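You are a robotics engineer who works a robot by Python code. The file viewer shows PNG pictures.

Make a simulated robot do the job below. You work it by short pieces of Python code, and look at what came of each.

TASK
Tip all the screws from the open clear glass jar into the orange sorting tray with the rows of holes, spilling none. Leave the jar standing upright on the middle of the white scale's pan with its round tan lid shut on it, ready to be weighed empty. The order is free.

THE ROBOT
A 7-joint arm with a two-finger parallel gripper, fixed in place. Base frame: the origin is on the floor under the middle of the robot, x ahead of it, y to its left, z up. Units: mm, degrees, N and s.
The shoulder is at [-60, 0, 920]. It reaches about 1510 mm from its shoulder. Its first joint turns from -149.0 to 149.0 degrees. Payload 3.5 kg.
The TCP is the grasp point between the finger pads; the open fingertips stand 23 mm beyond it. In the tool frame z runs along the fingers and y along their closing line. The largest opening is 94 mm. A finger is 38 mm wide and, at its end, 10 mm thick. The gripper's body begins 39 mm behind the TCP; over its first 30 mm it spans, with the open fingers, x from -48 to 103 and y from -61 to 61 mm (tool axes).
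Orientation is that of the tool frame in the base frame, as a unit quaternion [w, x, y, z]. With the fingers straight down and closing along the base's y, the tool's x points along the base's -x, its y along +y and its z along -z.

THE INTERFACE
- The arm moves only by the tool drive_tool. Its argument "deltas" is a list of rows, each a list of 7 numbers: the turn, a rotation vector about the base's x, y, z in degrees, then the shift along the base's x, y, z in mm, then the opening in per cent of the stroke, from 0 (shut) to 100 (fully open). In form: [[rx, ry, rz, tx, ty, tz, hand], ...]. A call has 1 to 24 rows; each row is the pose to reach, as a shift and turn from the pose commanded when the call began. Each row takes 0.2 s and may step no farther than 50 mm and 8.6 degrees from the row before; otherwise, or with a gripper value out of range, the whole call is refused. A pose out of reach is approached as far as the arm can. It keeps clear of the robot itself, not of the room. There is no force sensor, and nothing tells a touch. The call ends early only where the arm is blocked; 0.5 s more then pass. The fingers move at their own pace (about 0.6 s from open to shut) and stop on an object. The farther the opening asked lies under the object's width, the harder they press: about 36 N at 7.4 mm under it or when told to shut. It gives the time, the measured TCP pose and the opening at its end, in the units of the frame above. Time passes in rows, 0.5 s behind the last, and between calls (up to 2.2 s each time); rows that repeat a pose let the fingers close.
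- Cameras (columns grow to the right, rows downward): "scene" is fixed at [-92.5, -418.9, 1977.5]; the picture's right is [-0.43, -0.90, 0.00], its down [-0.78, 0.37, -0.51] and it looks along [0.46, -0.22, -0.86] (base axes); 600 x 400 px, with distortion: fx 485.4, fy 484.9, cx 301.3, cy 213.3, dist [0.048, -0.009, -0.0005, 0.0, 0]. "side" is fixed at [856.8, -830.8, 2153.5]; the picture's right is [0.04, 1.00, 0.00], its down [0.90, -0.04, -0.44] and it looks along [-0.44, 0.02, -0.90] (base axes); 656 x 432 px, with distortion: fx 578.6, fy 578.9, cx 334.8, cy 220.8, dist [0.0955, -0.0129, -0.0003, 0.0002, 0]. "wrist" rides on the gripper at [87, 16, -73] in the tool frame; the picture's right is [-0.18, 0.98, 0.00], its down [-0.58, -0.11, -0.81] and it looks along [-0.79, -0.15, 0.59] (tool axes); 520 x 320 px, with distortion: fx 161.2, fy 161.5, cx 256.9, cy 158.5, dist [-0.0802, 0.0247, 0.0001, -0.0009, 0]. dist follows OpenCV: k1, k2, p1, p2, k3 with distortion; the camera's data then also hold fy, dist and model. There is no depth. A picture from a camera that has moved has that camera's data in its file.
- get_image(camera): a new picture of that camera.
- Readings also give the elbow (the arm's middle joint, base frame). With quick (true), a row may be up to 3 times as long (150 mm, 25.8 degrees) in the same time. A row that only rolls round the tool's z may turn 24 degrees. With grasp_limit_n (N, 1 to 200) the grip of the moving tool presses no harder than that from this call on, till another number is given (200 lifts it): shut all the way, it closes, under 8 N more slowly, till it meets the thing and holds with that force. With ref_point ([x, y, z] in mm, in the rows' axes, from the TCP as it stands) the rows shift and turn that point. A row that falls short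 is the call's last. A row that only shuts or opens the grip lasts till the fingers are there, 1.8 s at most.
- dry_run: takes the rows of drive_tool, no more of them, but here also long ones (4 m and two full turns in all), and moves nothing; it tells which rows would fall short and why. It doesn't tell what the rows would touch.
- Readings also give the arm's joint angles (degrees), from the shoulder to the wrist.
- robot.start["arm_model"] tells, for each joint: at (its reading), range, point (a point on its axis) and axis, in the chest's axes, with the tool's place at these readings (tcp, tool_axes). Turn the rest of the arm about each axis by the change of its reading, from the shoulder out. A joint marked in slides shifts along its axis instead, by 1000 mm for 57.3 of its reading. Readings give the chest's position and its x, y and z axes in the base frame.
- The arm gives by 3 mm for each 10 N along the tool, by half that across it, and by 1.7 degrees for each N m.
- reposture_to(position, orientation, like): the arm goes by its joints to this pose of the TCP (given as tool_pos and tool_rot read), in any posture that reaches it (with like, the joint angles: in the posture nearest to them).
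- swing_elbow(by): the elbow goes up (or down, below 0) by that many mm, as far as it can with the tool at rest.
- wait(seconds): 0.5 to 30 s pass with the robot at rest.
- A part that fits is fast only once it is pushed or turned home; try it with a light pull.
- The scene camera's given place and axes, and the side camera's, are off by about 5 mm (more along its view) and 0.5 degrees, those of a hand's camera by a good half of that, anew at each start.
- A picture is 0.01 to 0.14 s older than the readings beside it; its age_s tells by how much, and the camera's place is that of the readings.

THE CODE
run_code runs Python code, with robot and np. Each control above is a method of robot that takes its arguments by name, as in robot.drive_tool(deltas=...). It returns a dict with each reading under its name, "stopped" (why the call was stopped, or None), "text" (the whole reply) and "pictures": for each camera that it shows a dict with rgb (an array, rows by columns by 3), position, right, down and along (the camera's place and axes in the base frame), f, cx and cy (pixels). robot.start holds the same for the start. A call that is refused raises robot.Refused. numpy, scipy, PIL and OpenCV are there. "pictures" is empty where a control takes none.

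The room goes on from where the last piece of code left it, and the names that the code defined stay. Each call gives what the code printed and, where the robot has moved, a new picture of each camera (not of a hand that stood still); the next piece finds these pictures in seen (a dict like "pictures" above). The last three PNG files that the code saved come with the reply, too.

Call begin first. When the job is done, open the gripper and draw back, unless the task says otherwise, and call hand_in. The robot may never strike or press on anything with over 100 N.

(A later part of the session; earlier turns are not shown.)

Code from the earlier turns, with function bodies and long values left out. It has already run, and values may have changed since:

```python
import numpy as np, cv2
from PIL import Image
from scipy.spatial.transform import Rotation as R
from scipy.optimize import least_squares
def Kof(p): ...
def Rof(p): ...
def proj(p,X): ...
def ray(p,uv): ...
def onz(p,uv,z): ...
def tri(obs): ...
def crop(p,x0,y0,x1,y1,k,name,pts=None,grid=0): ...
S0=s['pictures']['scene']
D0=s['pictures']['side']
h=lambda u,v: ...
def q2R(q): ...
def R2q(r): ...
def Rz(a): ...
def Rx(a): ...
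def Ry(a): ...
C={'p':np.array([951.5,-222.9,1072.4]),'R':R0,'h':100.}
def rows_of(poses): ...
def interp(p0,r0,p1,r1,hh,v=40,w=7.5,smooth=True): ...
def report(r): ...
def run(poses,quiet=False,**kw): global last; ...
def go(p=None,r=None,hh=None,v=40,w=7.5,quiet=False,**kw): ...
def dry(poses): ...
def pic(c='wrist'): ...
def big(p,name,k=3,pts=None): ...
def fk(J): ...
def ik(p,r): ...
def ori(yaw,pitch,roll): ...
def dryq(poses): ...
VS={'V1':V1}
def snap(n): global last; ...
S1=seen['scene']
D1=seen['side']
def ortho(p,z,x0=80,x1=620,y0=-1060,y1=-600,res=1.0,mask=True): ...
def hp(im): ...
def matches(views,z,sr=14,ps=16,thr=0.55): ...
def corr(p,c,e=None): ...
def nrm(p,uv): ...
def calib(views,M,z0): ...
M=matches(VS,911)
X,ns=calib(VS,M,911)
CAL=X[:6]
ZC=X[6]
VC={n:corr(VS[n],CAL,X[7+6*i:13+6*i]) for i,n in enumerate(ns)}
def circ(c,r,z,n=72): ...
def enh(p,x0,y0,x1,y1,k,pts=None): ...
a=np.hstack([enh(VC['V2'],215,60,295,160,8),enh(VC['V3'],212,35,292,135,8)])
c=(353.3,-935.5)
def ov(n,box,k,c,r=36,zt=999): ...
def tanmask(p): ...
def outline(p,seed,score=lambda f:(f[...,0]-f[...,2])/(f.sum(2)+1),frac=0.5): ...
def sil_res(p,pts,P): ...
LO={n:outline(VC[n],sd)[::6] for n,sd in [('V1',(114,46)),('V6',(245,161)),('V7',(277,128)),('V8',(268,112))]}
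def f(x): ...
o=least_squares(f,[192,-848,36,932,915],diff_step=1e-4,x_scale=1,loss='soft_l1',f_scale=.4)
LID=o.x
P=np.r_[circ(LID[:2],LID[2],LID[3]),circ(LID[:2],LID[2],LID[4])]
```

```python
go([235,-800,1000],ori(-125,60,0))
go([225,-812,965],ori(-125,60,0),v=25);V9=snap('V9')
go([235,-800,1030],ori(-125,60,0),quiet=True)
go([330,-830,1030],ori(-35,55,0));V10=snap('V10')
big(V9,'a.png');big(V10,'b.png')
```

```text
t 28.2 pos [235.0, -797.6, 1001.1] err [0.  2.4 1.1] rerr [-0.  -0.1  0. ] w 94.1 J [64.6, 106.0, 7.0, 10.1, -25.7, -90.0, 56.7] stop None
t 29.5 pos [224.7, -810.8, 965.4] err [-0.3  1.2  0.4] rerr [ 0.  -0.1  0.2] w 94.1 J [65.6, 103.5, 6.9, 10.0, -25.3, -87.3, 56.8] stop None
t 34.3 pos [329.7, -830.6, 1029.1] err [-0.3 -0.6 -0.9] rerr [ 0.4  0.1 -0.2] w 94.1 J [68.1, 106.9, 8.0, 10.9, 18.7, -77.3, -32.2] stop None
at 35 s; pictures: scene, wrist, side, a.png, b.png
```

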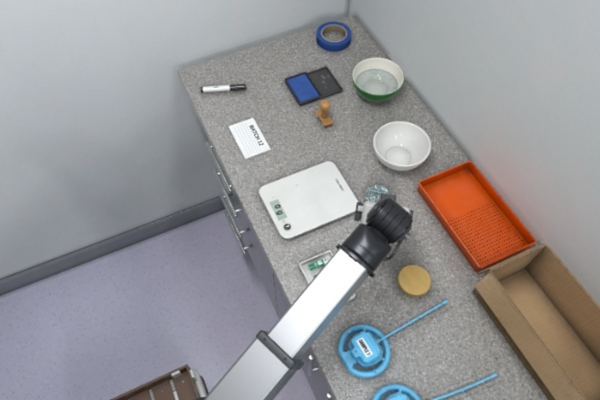

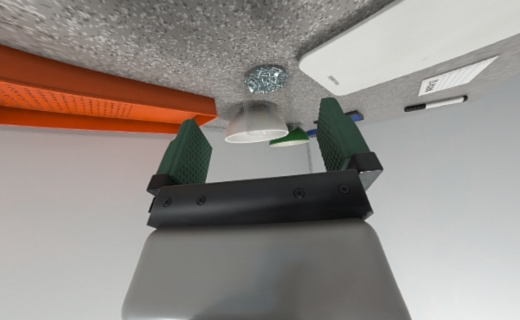

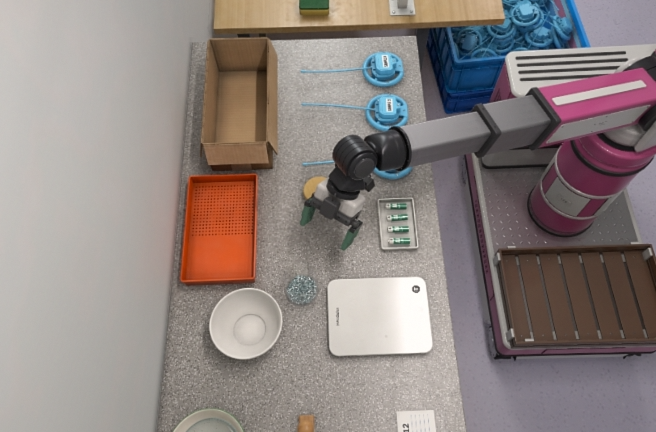

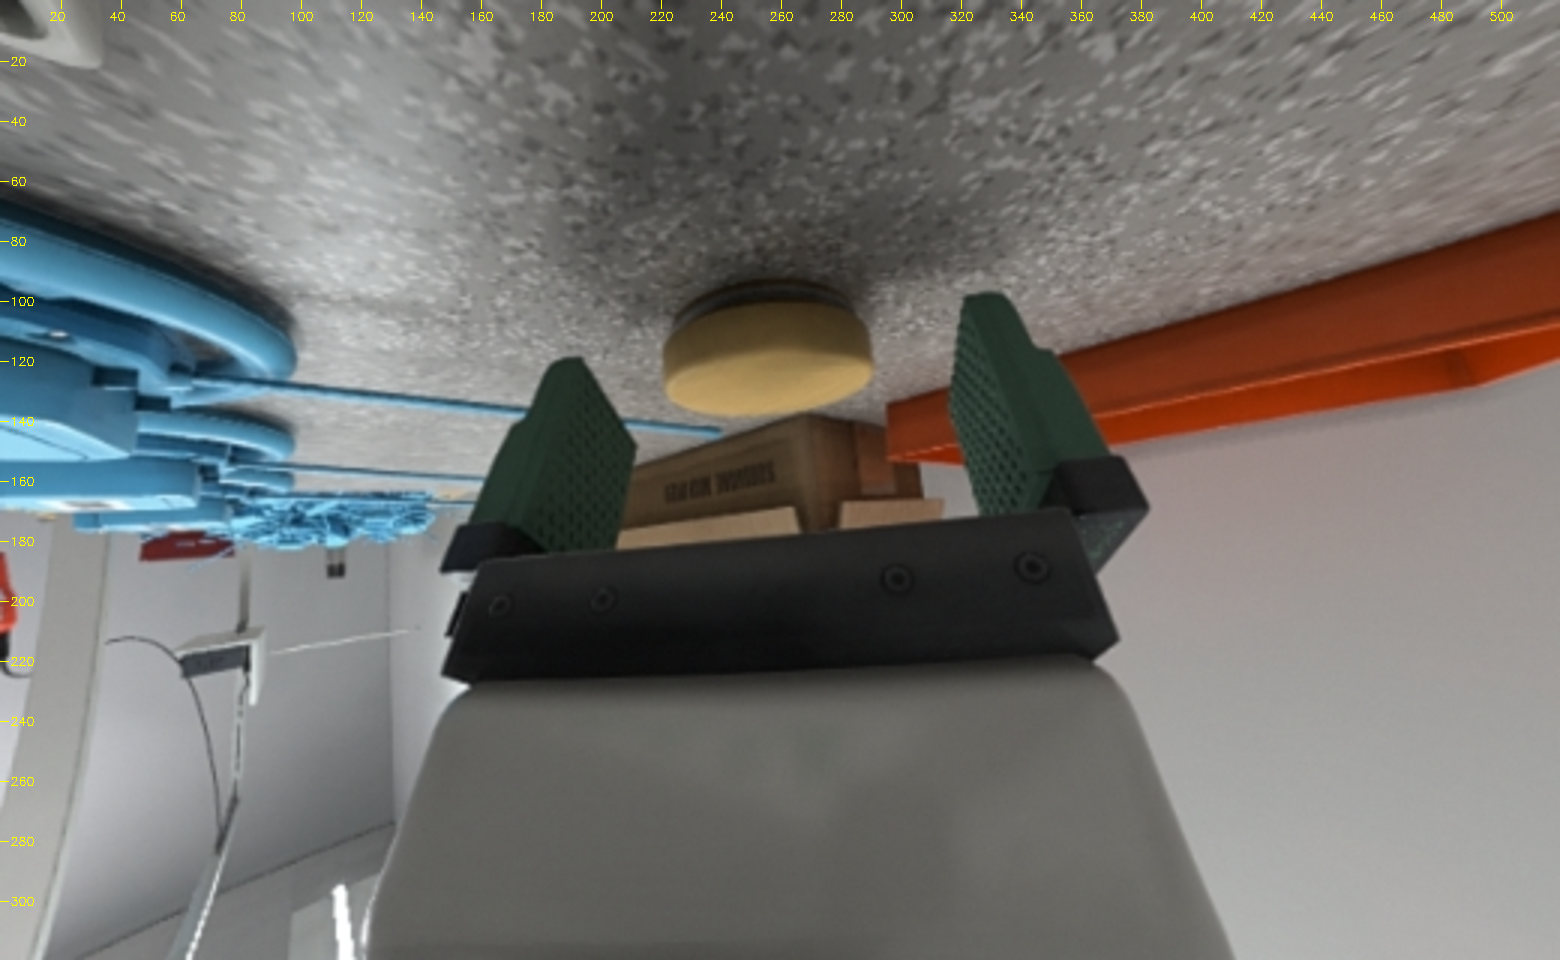

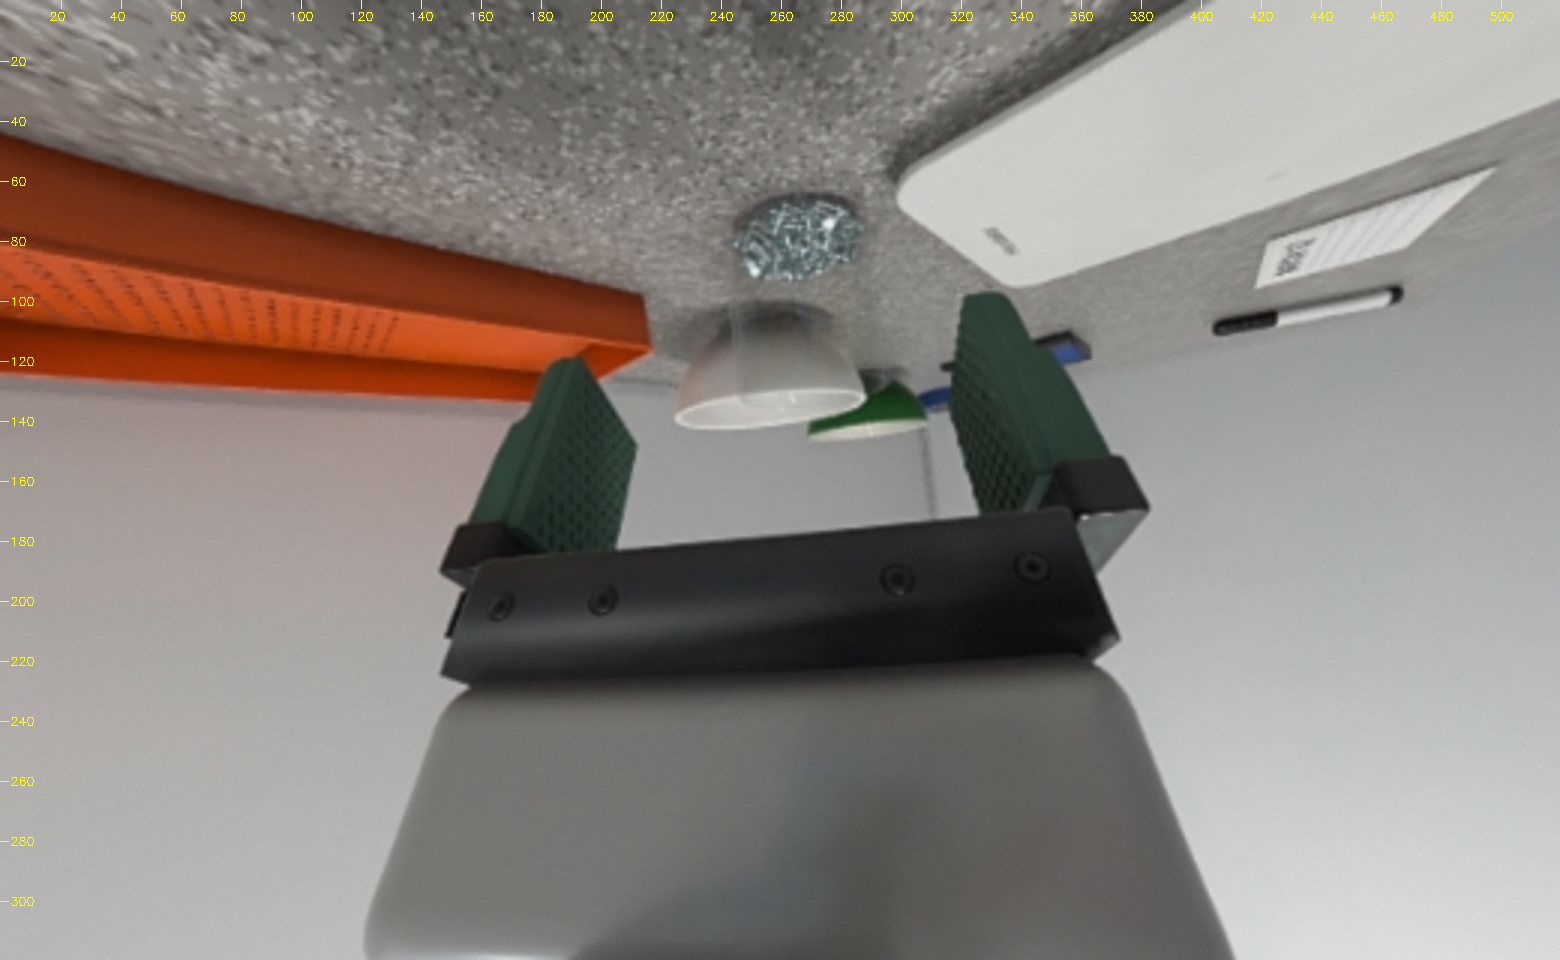

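```python
def recal(z=None):
    global X,ns,CAL,ZC,VC
    M=matches({n:corr(p,CAL) for n,p in VS.items()},ZC,sr=6)
    X,ns=calib(VS,M,ZC);CAL=X[:6];ZC=X[6]
    VC={n:corr(VS[n],CAL,X[7+6*i:13+6*i]) for i,n in enumerate(ns)}
recal()
LO={n:outline(VC[n],sd)[::6] for n,sd in [('V1',(114,46)),('V6',(245,161)),('V7',(277,128)),('V8',(268,112))]}
def f(x): return np.concatenate([sil_res(VC[n],o,np.r_[circ(x[:2],x[2],x[3]),circ(x[:2],x[2],x[4])]) for n,o in LO.items()])
o=least_squares(f,[192,-848,36,932,915],diff_step=1e-4,x_scale=1,loss='soft_l1',f_scale=.4);print(o.x,np.std(o.fun));LID=o.x
P=np.r_[circ(LID[:2],LID[2],LID[3]),circ(LID[:2],LID[2],LID[4]),circ(LID[:2],32,ZC)]
Image.fromarray(np.vstack([crop(VC['V9'],210,85,300,145,10,None,proj(VC['V9'],P)),crop(VC['V9'],210,85,300,145,10,None,grid=10)])).save('a.png')
print('tray near +x',tri([(VC['V1'],(266.5,128.5)),(VC['V2'],(289.3,133.3)),(VC['V3'],(292.5,117.7)),(VC['V4'],(244,146.5)),(VC['V10'],(216.5,116))]))
print('tray near -x',tri([(VC['V1'],(144.5,128)),(VC['V2'],(143.5,136.7)),(VC['V3'],(127.5,122.7)),(VC['V9'],(295.5,152.5))]))
print('tray far +x',tri([(VC['V1'],(260,160)),(VC['V2'],(280,173)),(VC['V3'],(282,170)),(VC['V5'],(384.5,144))]))
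print('tray far -x',tri([(VC['V4'],(9,81)),(VC['V7'],(460,131)),(VC['V8'],(398,175.5))]))
print('box top corner',tri([(VC['V1'],(99,156)),(VC['V2'],(83,171)),(VC['V3'],(42,153))]))
print('box flap corner',tri([(VC['V1'],(123,129.5)),(VC['V2'],(116,138)),(VC['V3'],(91.5,119))]))
print('logo',tri([(VC['V1'],(349,39)),(VC['V10'],(333,80))]))
ims=[ortho(VC[n],z,x0=100,x1=650,y0=-1200,y1=-580)[0] for n,z in [('V1',930),('V10',930)]]
Image.fromarray(np.hstack(ims)).save('b.png')
```

```text
cam [-0.79  0.4  -2.52  0.15  0.06 -0.01] z 910.9387181256642 sd [0.22 0.58 0.42 0.03 0.08 0.05 0.66] med 0.05843491215126272
[[-0.64  0.5  -0.09  0.04  0.03  0.01]
 [ 0.39  0.88  1.04 -0.06 -0.01  0.  ]
 [ 0.45 -0.49 -0.39 -0.07 -0.01  0.05]
 [-0.37 -0.63 -0.07 -0.1  -0.11 -0.02]
 [-0.25 -0.3   0.55  0.03 -0.04  0.05]
 [-0.4   0.44  0.46  0.03 -0.04 -0.02]
 [-0.33 -0.07 -1.72 -0.05 -0.1  -0.03]
 [ 0.6  -0.27  0.36 -0.06 -0.07  0.  ]
 [ 0.18  0.14 -0.54  0.07  0.   -0.05]
 [ 0.37 -0.2   0.4  -0.03 -0.08 -0.03]]
[ 191.1 -851.1   37.1  934.7  918.4] 0.3510868600451083
tray near +x (array([  411.7, -1000.1,   945.9]), [1.2, 1.1, 1.4, 3.2, 0.8])
tray near -x (array([ 151. , -999. ,  946.4]), [1.1, 0.6, 0.6, 1.1])
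tray far +x (array([  412.4, -1155.5,   945.8]), [1.3, 0.7, 0.7, 0.2])
tray far -x (array([  149.5, -1159.6,   945. ]), [0.5, 0.7, 1.2])
box top corner (array([ 117.8, -964.2, 1031.4]), [0.5, 0.5, 0.1])
box flap corner (array([ 139. , -964.6,  975.8]), [0.2, 0.3, 0.3])
logo (array([ 501.3, -818.9,  929. ]), [0.1, 0.1])
at 35 s; pictures: a.png, b.png
```

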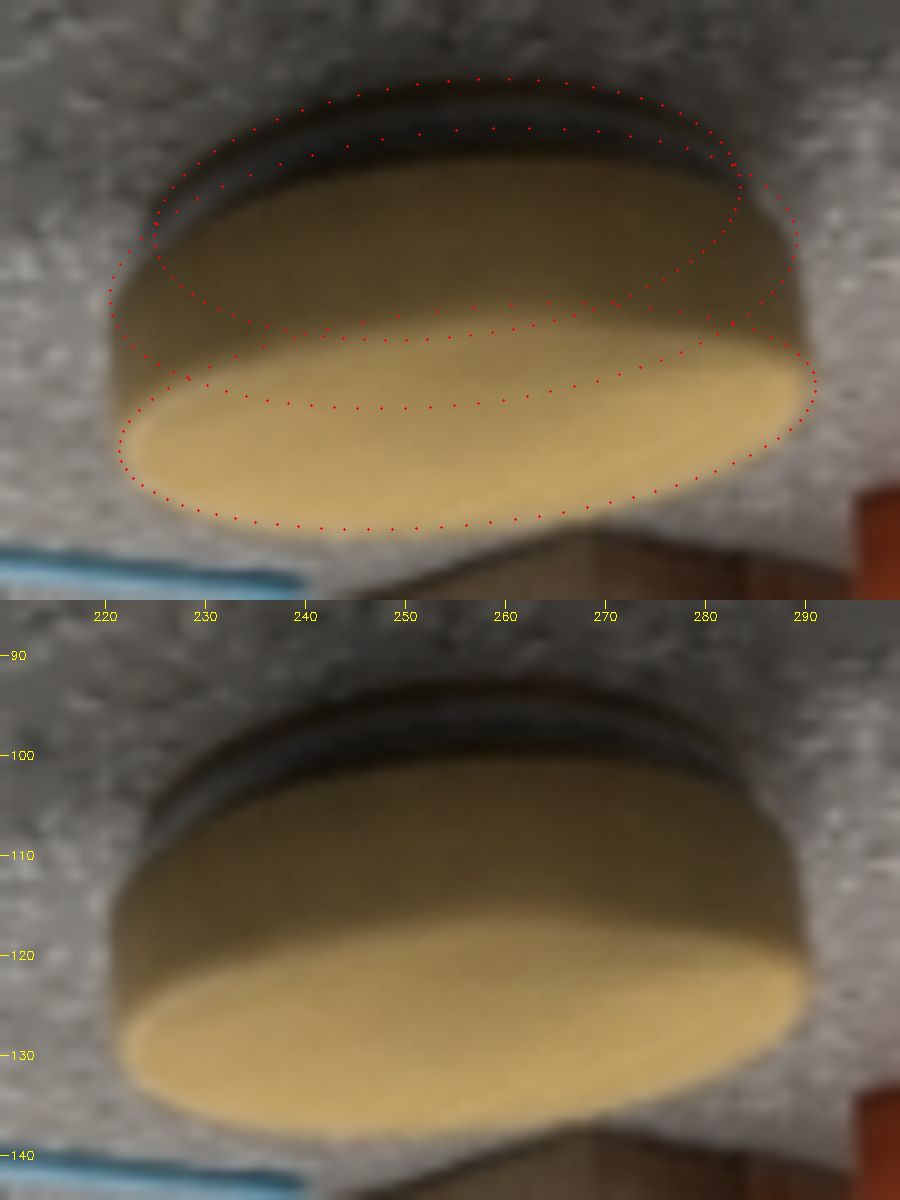

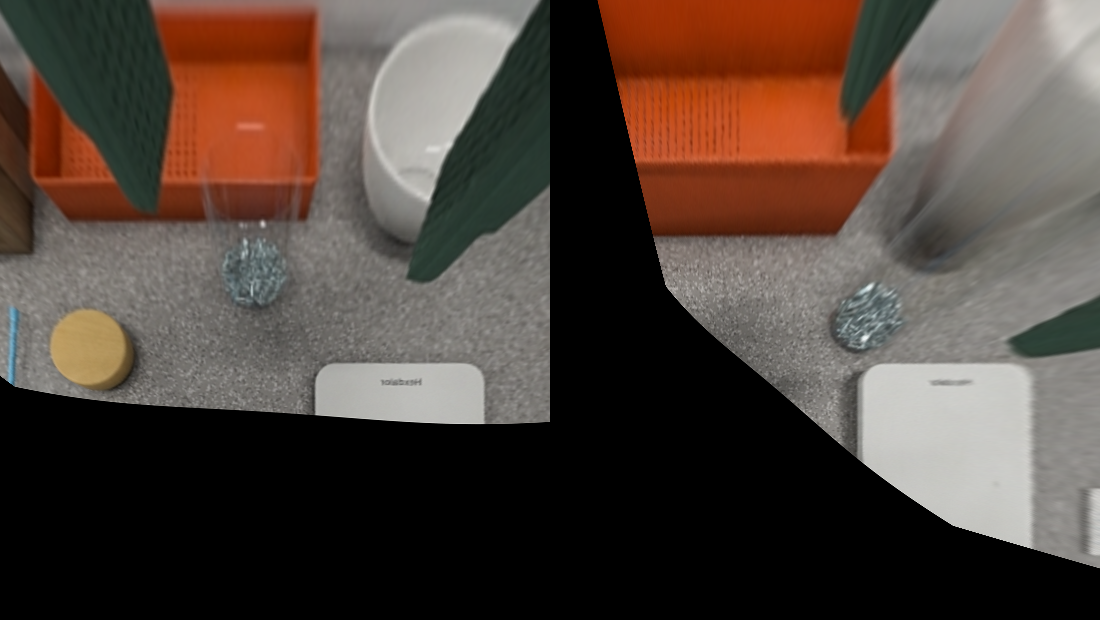

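```python
for n,uv in [('V2',(300,167)),('V3',(300,163.5)),('V1',(275,155))]: print('wall',onz(VC[n],uv,ZC))
# correct fixed cameras
W=[(411.7,-1000.1,945.9),(412.4,-1155.5,945.8),(149.5,-1159.6,945),(151,-999,946.4),(501.3,-818.9,929),(191.1,-851.1,934.7)]
sS=[(418.7,181.7),(469.5,160.8),(535,241),(479,267),h(679,370),(414,279.3)]
sD=[(254,278.5),(180.5,279.8),(189,175.5),(256.5,174.5),h(675,633),(318.8,189.7)]
def fixcam(p,uv):
    o=least_squares(lambda c:np.r_[(proj(corr(p,c),W)-np.array(uv)).ravel()/.6,c[:3]/[5,5,10],c[3:]/.5],np.zeros(6));print(o.x,np.abs(o.fun[:12]).max()*.6);return o.x
CS=fixcam(S0,sS);CD=fixcam(D0,sD)
def cS(p): return corr(p,CS)
def cD(p): return corr(p,CD)
print('jar',onz(cS(S1),(377,194),920),onz(cD(D1),(301,289.5),920),onz(VC['V10'],(266.5,78.5),920),onz(VC['V6'],(231,20),920))
print('orig',onz(cS(S0),(407.5,214),920),onz(cD(D0),(282.7,256),920))
print('bowl',tri([(cS(S0),h(804,287)),(cD(D0),h(491,647))]))
Image.fromarray(np.hstack([ortho(cD(D0),929,380,640,-880,-570,.4)[0],ortho(cS(S0),929,380,640,-880,-570,.4)[0]])).save('a.png')
J=np.array([437,-898.])
G=ori(-45,32,0)
def lip_pose(lip,al,phi,th0=32,hr=16,off=7,r=35.5):
    Rt=ori(al,th0+phi,0); d=Rz(al).apply([1,0,0]);up=np.array([0,0,1.]);f=np.radians(phi)
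    u=d*np.sin(f)+up*np.cos(f); n=d*np.cos(f)-up*np.sin(f)
    g=np.array(lip)-hr*u-r*n
    return g-off*Rt.apply([0,0,1]),Rt
for lip,al,phi in [((380,-1075,1080),-30,0),((330,-1080,1010),-15,45),((315,-1085,965),0,75),((310,-1085,950),5,90),((310,-1085,945),10,105),((310,-1085,945),14,120),((310,-1085,965),16,135)]:
    p,r=lip_pose(lip,al,phi);print(phi,p,'W',p-172*r.apply([0,0,1]),'cam',p+r.apply([100,16,-80]),ik(p,r)[0])
```

```text
wall [  477.9 -1190.3   910.9]
wall [  466.7 -1184.9   910.9]
wall [  466.3 -1187.9   910.9]
[ 2.1 -1.5 -2.2  0.3 -0.3  0.2] 0.6112367927776178
[-2.6  1.5  6.4  0.3  0.3  0.4] 1.021098820262921
jar [ 438.3 -897.3  920. ] [ 434.2 -896.8  920. ] [ 427.7 -888.2  920. ] [ 436.7 -895.9  920. ]
orig [ 353.1 -937.1  920. ] [ 352.6 -937.9  920. ]
bowl (array([  521.4, -1009.7,   974.9]), [0.6, 0.6])
0 [  344.1 -1054.3  1067.7] W [ 217.8 -981.3 1158.9] cam [ 247.5 -980.  1025.3] [  74.2  103.2 1048.    42.1  -61.9  -50.3]
45 [  293.3 -1070.2  1030.6] W [  255.9 -1060.2  1198.2] cam [  185.9 -1024.8  1086.1] [  73.4  104.1 1141.1   11.1  -97.1  -56.3]
75 [  292.4 -1085.   1001.8] W [  342.7 -1085.   1166.3] cam [  220.2 -1069.   1107.6] [  69.6  102.  1183.7  -16.7 -107.4  -73.9]
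90 [  297.8 -1086.1   991.4] W [  388.6 -1078.1  1137.3] cam [  254.1 -1073.8  1112.3] [  67.4  100.6 1188.2  -32.1 -108.2  -80.6]
105 [  308.9 -1085.2   988.2] W [  432.8 -1063.4  1105.5] cam [  296.5 -1071.1  1115.9] [  65.1   99.  1187.   -47.7 -107.   -86.5]
120 [  319.8 -1082.6   987. ] W [  467.1 -1045.8  1067.8] cam [  338.9 -1061.3  1112.9] [  63.3   97.2 1180.8  -62.9 -104.6  -90.5]
135 [  329.8 -1079.3  1003. ] W [  490.9 -1033.1  1041.7] cam [  378.7 -1048.7  1118.4] [  61.9   96.  1177.5  -78.  -103.1  -93.2]
at 35 s; pictures: a.png
```

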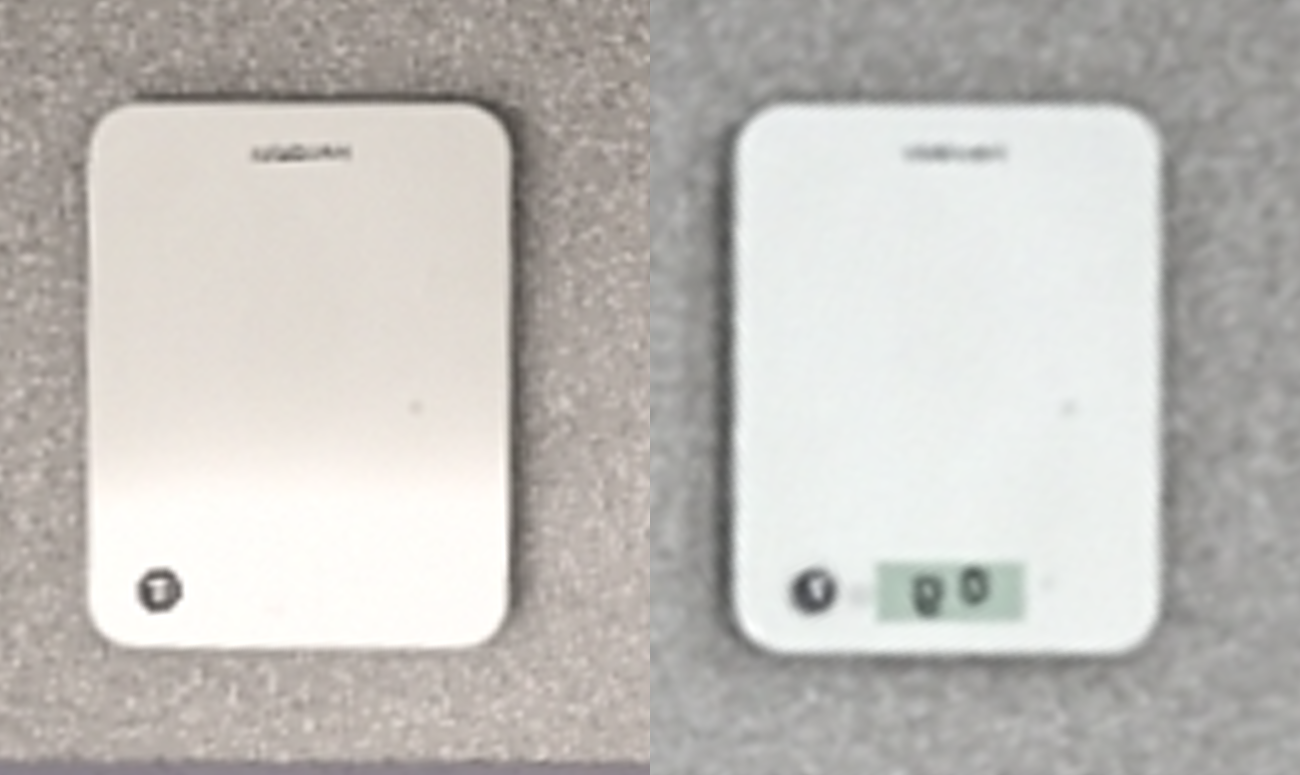

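```python
J=np.array([436.5,-896.5]);G=ori(-45,32,0);zt=G.apply([0,0,1])
gp=np.r_[J,980]-7*zt
pre=gp-75*zt;print(gp,pre,ik(gp,G)[0])
go(pre-20*zt,G,v=30,w=6)
go(pre,G,v=20);V11=snap('V11');q=corr(V11,CAL)
P=np.r_[circ(J,35.5,996,48),circ(J,35.5,ZC,48)]
Image.fromarray(np.hstack([crop(q,195,10,315,150,6,None,proj(q,P),grid=10),crop(q,195,10,315,150,6,None)])).save('a.png')
```

```text
[ 432.3 -892.3  983.7] [ 387.3 -847.3 1023.5] [ 63.8 100.  893.9  22.4 -45.7 -26.3]
t 36.7 pos [375.4, -835.8, 1034.9] err [ 0.1 -0.5  0.8] rerr [ 0.2 -0.1 -0. ] w 94.1 J [65.5, 104.4, 6.9, 9.7, 22.7, -50.4, -26.0] stop None
t 37.6 pos [387.6, -848.2, 1022.3] err [ 0.3 -0.9 -1.2] rerr [ 0.2 -0.1 -0. ] w 94.1 J [65.1, 103.5, 7.3, 10.1, 22.6, -49.4, -26.0] stop None
at 38 s; pictures: scene, wrist, side, a.png
```

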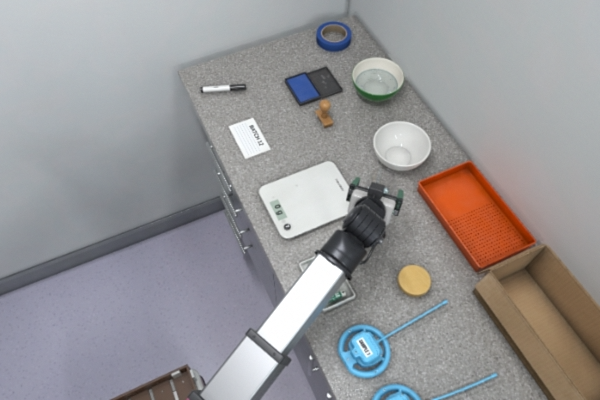

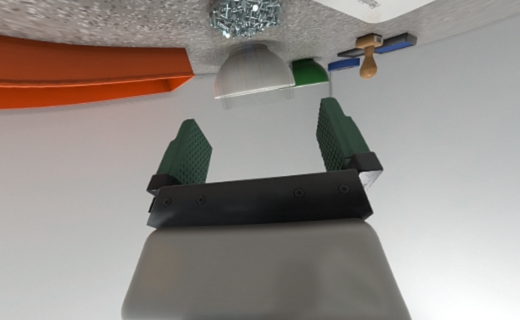

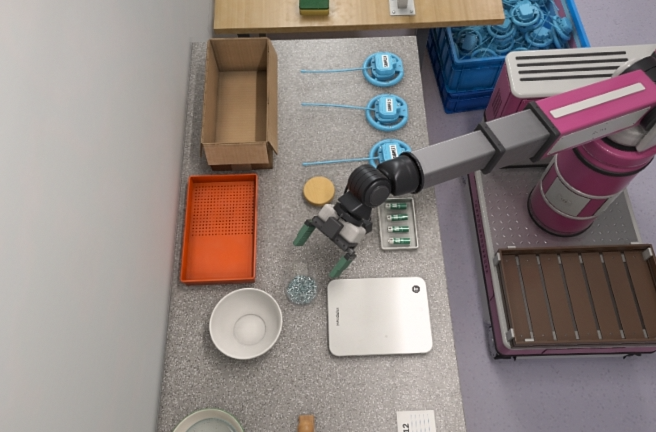

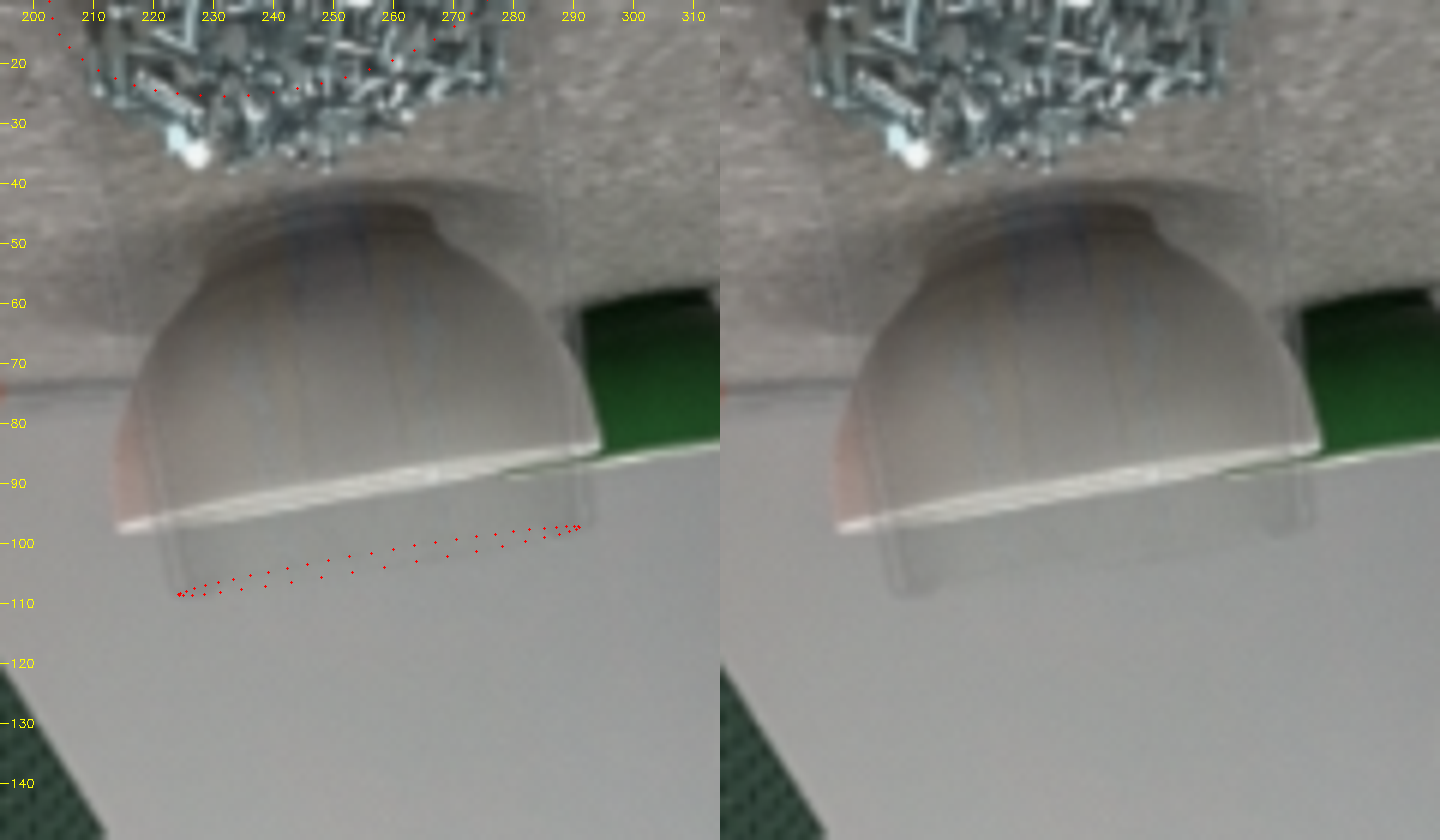

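```python
go(gp-40*zt,G,v=15);V12=snap('V12');q=corr(V12,CAL)
P=np.r_[circ(J,37,996,48),circ(J,37,ZC,48),circ(J,37,960,48)]
def stretch(p,box,k):
    x0,y0,x1,y1=box;g=p['rgb'].astype(np.float32).mean(2);g=cv2.GaussianBlur(g,(0,0),.6)-cv2.GaussianBlur(g,(0,0),5)
    a=np.clip(128+g*14,0,255).astype(np.uint8);return crop(np.dstack([a]*3),*box,k,None,grid=10)
Image.fromarray(np.hstack([crop(q,195,10,325,160,6,None,proj(q,P),grid=10),stretch(q,(195,10,325,160),6)])).save('a.png')
```

```text
t 39.5 pos [410.2, -867.7, 1005.3] err [1.9 0.6 0.4] rerr [ 0.2 -0.1 -0. ] w 94.1 J [64.3, 101.8, 8.0, 10.7, 22.4, -47.6, -26.0] stop None
at 40 s; pictures: scene, wrist, side, a.png
```

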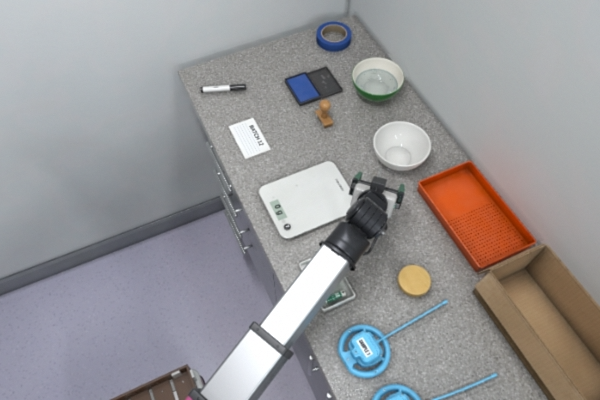

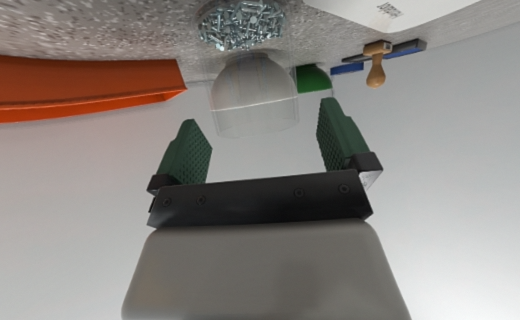

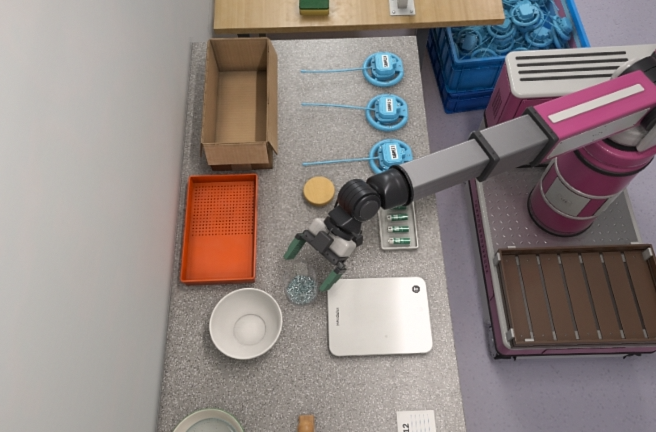

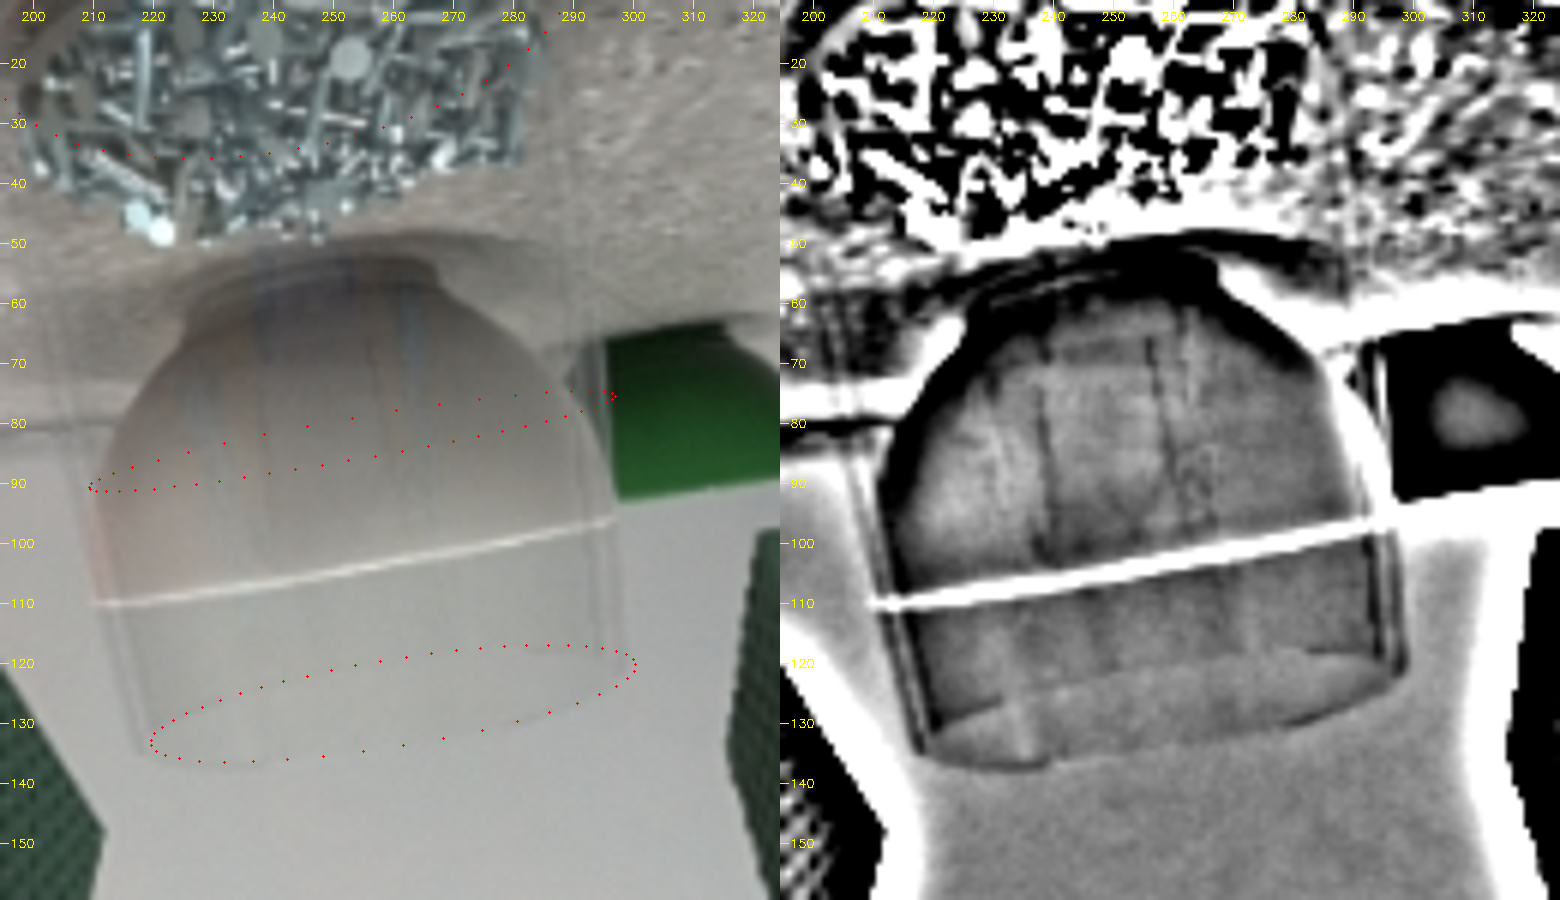

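```python
J=np.array([435.8,-896.8]);gp=np.r_[J,980]-7*zt
go(gp,G,v=10);V13=snap('V13');q=corr(V13,CAL)
P=np.r_[circ(J,37.3,996,48),circ(J,37.3,ZC,48)]
Image.fromarray(np.hstack([crop(q,165,10,345,200,4,None,proj(q,P),grid=10),stretch(q,(165,10,345,200),4)])).save('a.png')
```

```text
t 41.8 pos [432.4, -893.0, 982.0] err [ 0.8 -0.4 -1.7] rerr [ 0.2 -0.1 -0. ] w 94.1 J [63.7, 100.1, 8.7, 11.5, 22.3, -45.7, -26.1] stop None
at 42 s; pictures: scene, wrist, side, a.png
```

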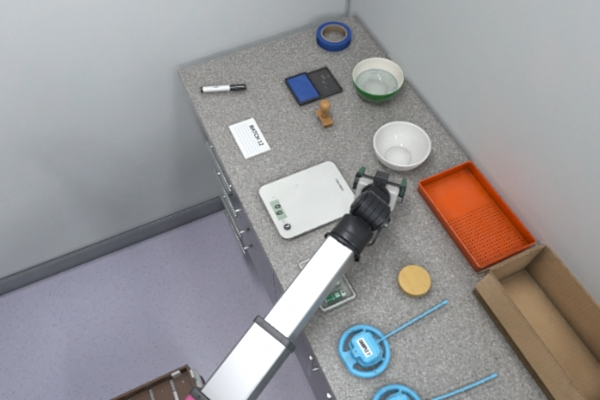

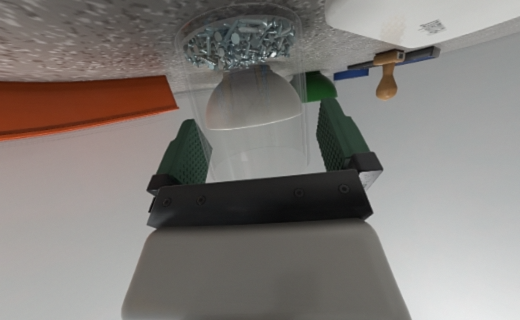

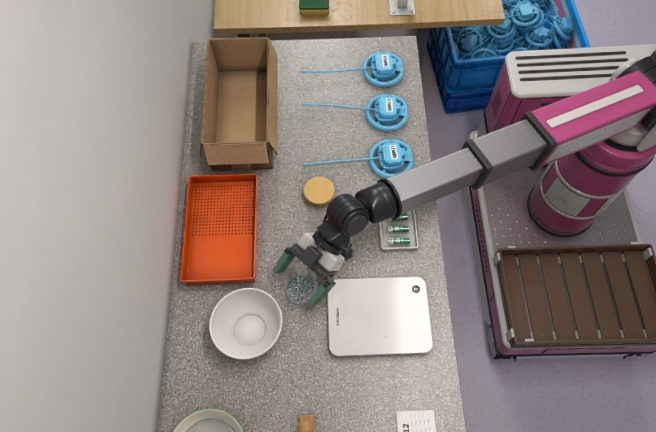

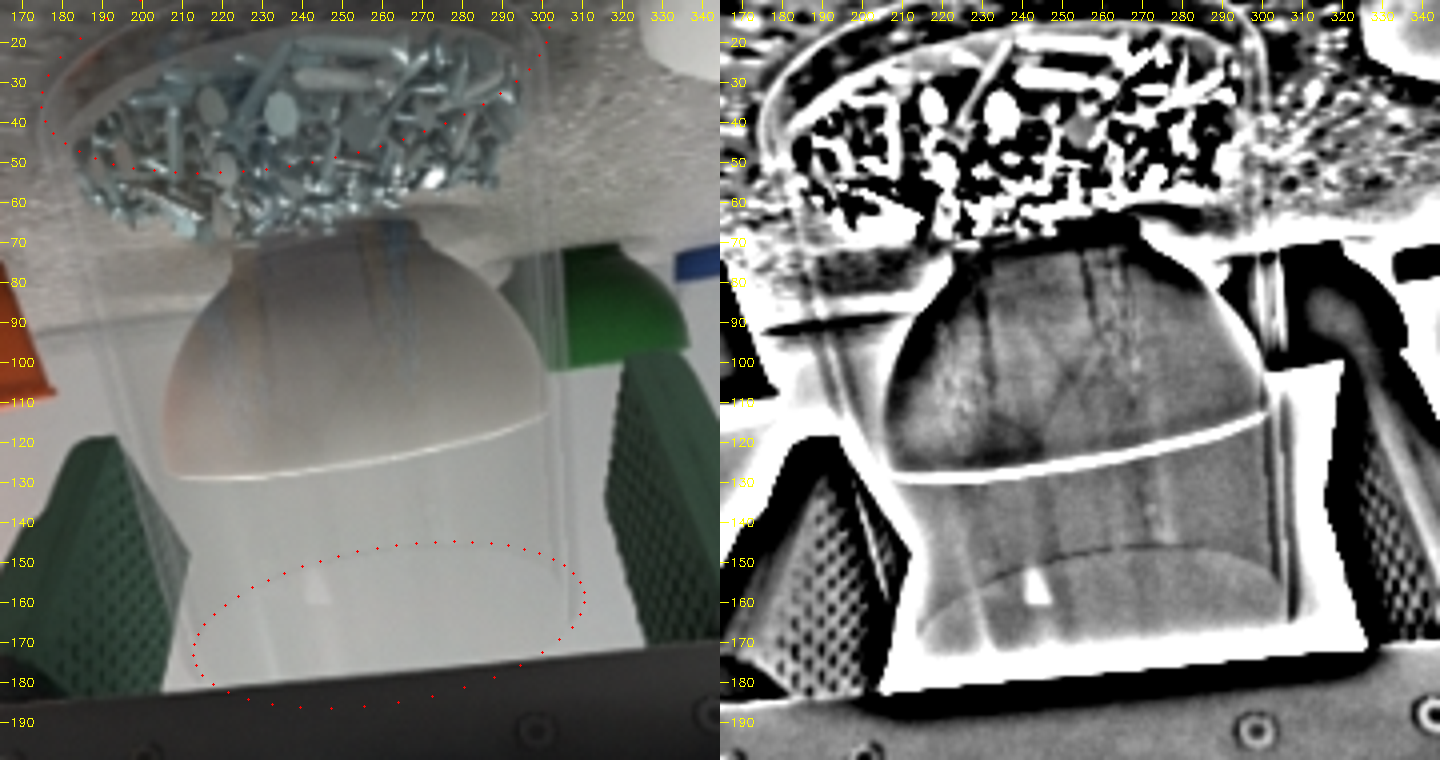

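```python
run([(C['p'],C['R'],82)]*3,grasp_limit_n=32)
run([(C['p'],C['R'],60)]*6)
V14=snap('V14')
go(C['p']+[0,0,25],v=8);V15=snap('V15')
Image.fromarray(np.hstack([crop(V14,165,0,345,200,4,None,grid=10),crop(V15,165,0,345,200,4,None,grid=10)])).save('a.png')
```

```text
t 43.3 pos [432.4, -893.4, 982.5] err [ 0.8 -0.8 -1.2] rerr [ 0.2 -0.1  0.1] w 77.1 J [63.7, 100.1, 8.8, 11.5, 22.4, -45.8, -26.0] stop None
t 44.9 pos [433.1, -892.4, 984.3] err [1.5 0.2 0.6] rerr [-0.  -0.1 -0.2] w 74.7 J [63.7, 100.1, 8.8, 11.5, 22.3, -45.7, -26.0] stop None
t 46.9 pos [431.8, -890.4, 1008.9] err [0.2 2.2 0.2] rerr [-0.  -0.1 -0.2] w 74.7 J [63.7, 101.7, 8.8, 11.6, 21.7, -47.2, -25.2] stop None
at 47 s; pictures: scene, wrist, side, a.png
```

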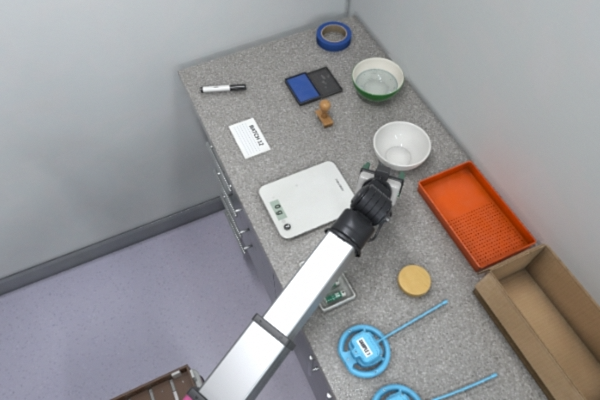

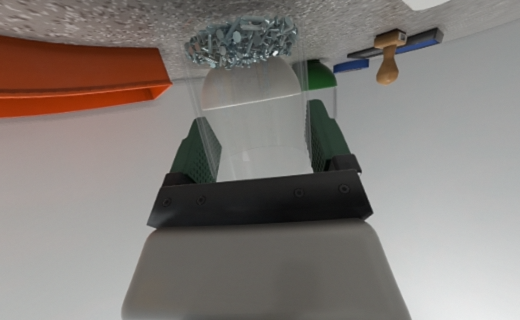

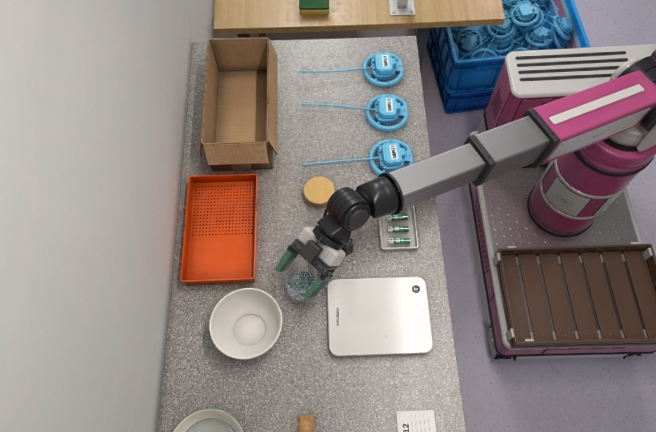

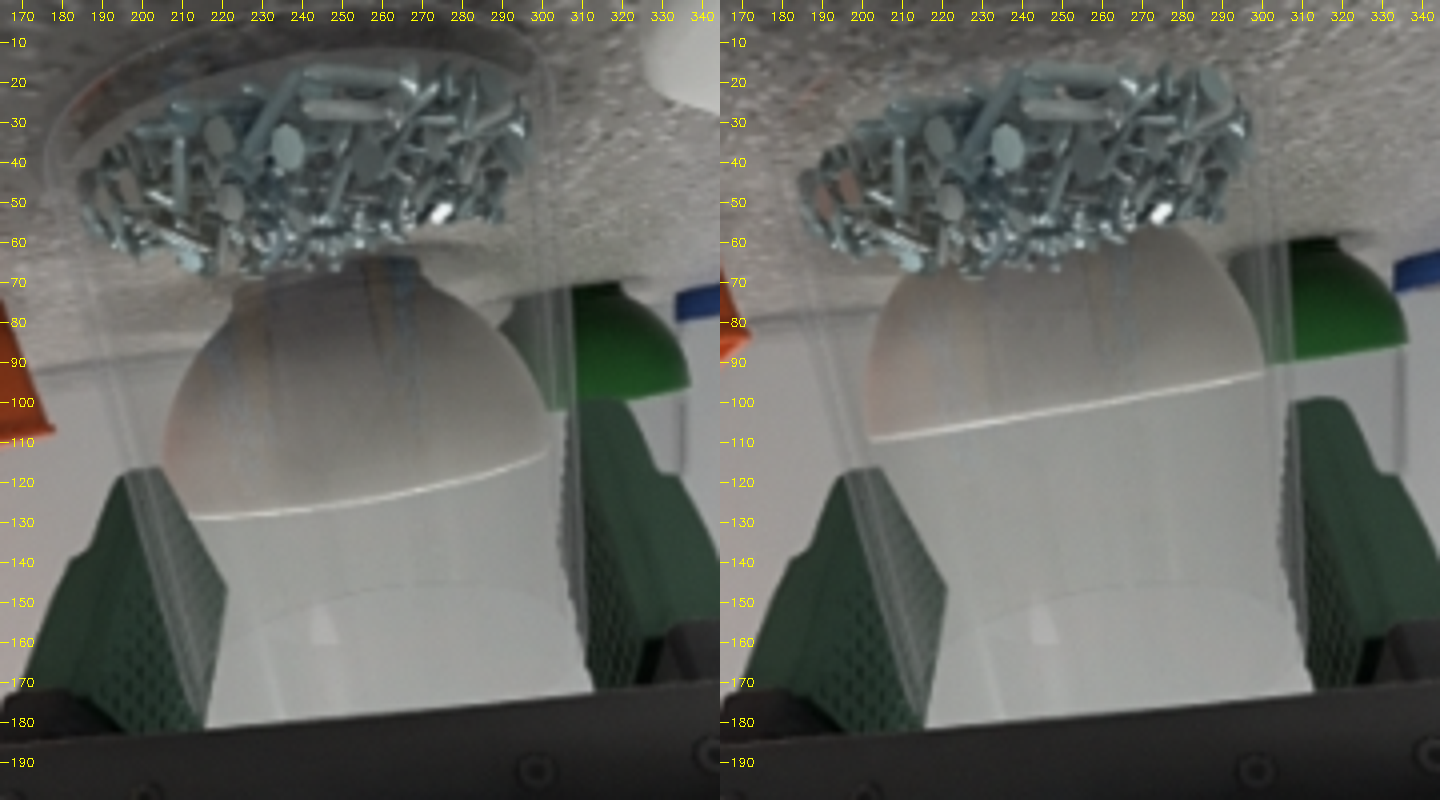

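```python
from scipy.interpolate import PchipInterpolator
KEY=np.array([[0,385,-1075,1075,-32],[30,350,-1080,1035,-22],[60,325,-1082,985,-8],[75,315,-1083,962,0],[90,310,-1083,948,5],[105,308,-1083,943,10],[120,305,-1083,946,14],[135,300,-1083,972,16]],float)
PF=PchipInterpolator(KEY[:,0],KEY[:,1:])
def pour(phi):
    k=PF(phi);p,r=lip_pose(k[:3],k[3],phi,r=37.5);return (p,r,60)
for f_ in range(0,136,15):
    p,r,_=pour(f_);print(f_,p,'W',p-172*r.apply([0,0,1]),'cam',p+r.apply([100,16,-80]),ik(p,r)[0])
up=(np.r_[C['p'][:2],1075],G,60)
dry([up]+[pour(f_) for f_ in range(0,136,15)])
go(up[0],v=20)
go(*pour(0)[:2],v=25)
run([pour(f_) for f_ in [1.5,4,8,12,16,20,24,28,32,36,40,44,48,52,56,58.5,60]])
V16=snap('V16');big(V16,'a.png')
```

```text
0 [  348.2 -1052.   1062.7] W [ 224.5 -974.7 1153.9] cam [ 254.2 -974.4 1020.3] [  73.7  103.  1042.4   40.6  -60.2  -48.4]
15 [  326.1 -1057.1  1055.6] W [  222.  -1003.1  1181.3] cam [ 220.2 -984.1 1045.9] [  74.3  104.1 1074.7   31.1  -74.1  -47.4]
30 [  309.4 -1063.6  1046.1] W [  234.6 -1033.4  1197.9] cam [  198.7 -1001.6  1069.8] [  74.1  104.5 1110.4   21.8  -86.7  -49.9]
45 [  298.6 -1070.6  1032.4] W [  261.3 -1060.3  1200. ] cam [  191.6 -1024.5  1087.9] [  73.1  104.2 1143.3   11.   -97.1  -55.7]
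60 [  293.  -1077.5  1016.5] W [  298.9 -1078.3  1188.4] cam [  199.  -1048.1  1099.9] [  71.6  103.3 1168.2   -1.8 -104.2  -64. ]
75 [  291.9 -1083.   1000.8] W [  342.2 -1083.   1165.3] cam [  219.6 -1067.   1106.5] [  69.6  102.  1181.5  -16.7 -107.4  -73.9]
90 [  297.8 -1084.1   991.4] W [  388.6 -1076.1  1137.3] cam [  254.1 -1071.8  1112.3] [  67.4  100.6 1186.4  -32.1 -108.3  -80.6]
105 [  307.4 -1083.1   988.1] W [  431.3 -1061.3  1105.4] cam [  295.1 -1069.   1115.8] [  65.2   99.  1184.5  -47.7 -107.   -86.6]
120 [  315.7 -1080.3   989.8] W [  463.1 -1043.6  1070.5] cam [  334.9 -1059.1  1115.6] [  63.4   97.4 1177.4  -62.9 -104.6  -90.7]
135 [  321.2 -1076.9  1011.4] W [  482.3 -1030.7  1050.1] cam [  370.1 -1046.3  1126.8] [  62.3   96.4 1172.3  -78.1 -102.8  -93.7]
every row is in reach
t 49.1 pos [433.4, -892.3, 1074.7] err [ 1.8  0.3 -0.3] rerr [ 0.  -0.1 -0.3] w 74.7 J [63.7, 105.8, 9.3, 12.0, 20.4, -51.0, -23.2] stop None
t 51.5 pos [348.7, -1051.5, 1061.4] err [ 0.5  0.5 -1.3] rerr [-0.1  0.2 -0.2] w 74.7 J [73.6, 103.1, 13.0, 15.6, 40.4, -59.9, -48.3] stop None
t 55.2 pos [292.9, -1078.1, 1016.0] err [-0.1 -0.6 -0.5] rerr [-0.  -0.2 -0. ] w 74.7 J [71.5, 103.4, 16.7, 19.2, -1.7, -104.2, -63.9] stop None
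at 56 s; pictures: scene, wrist, side, a.png
```

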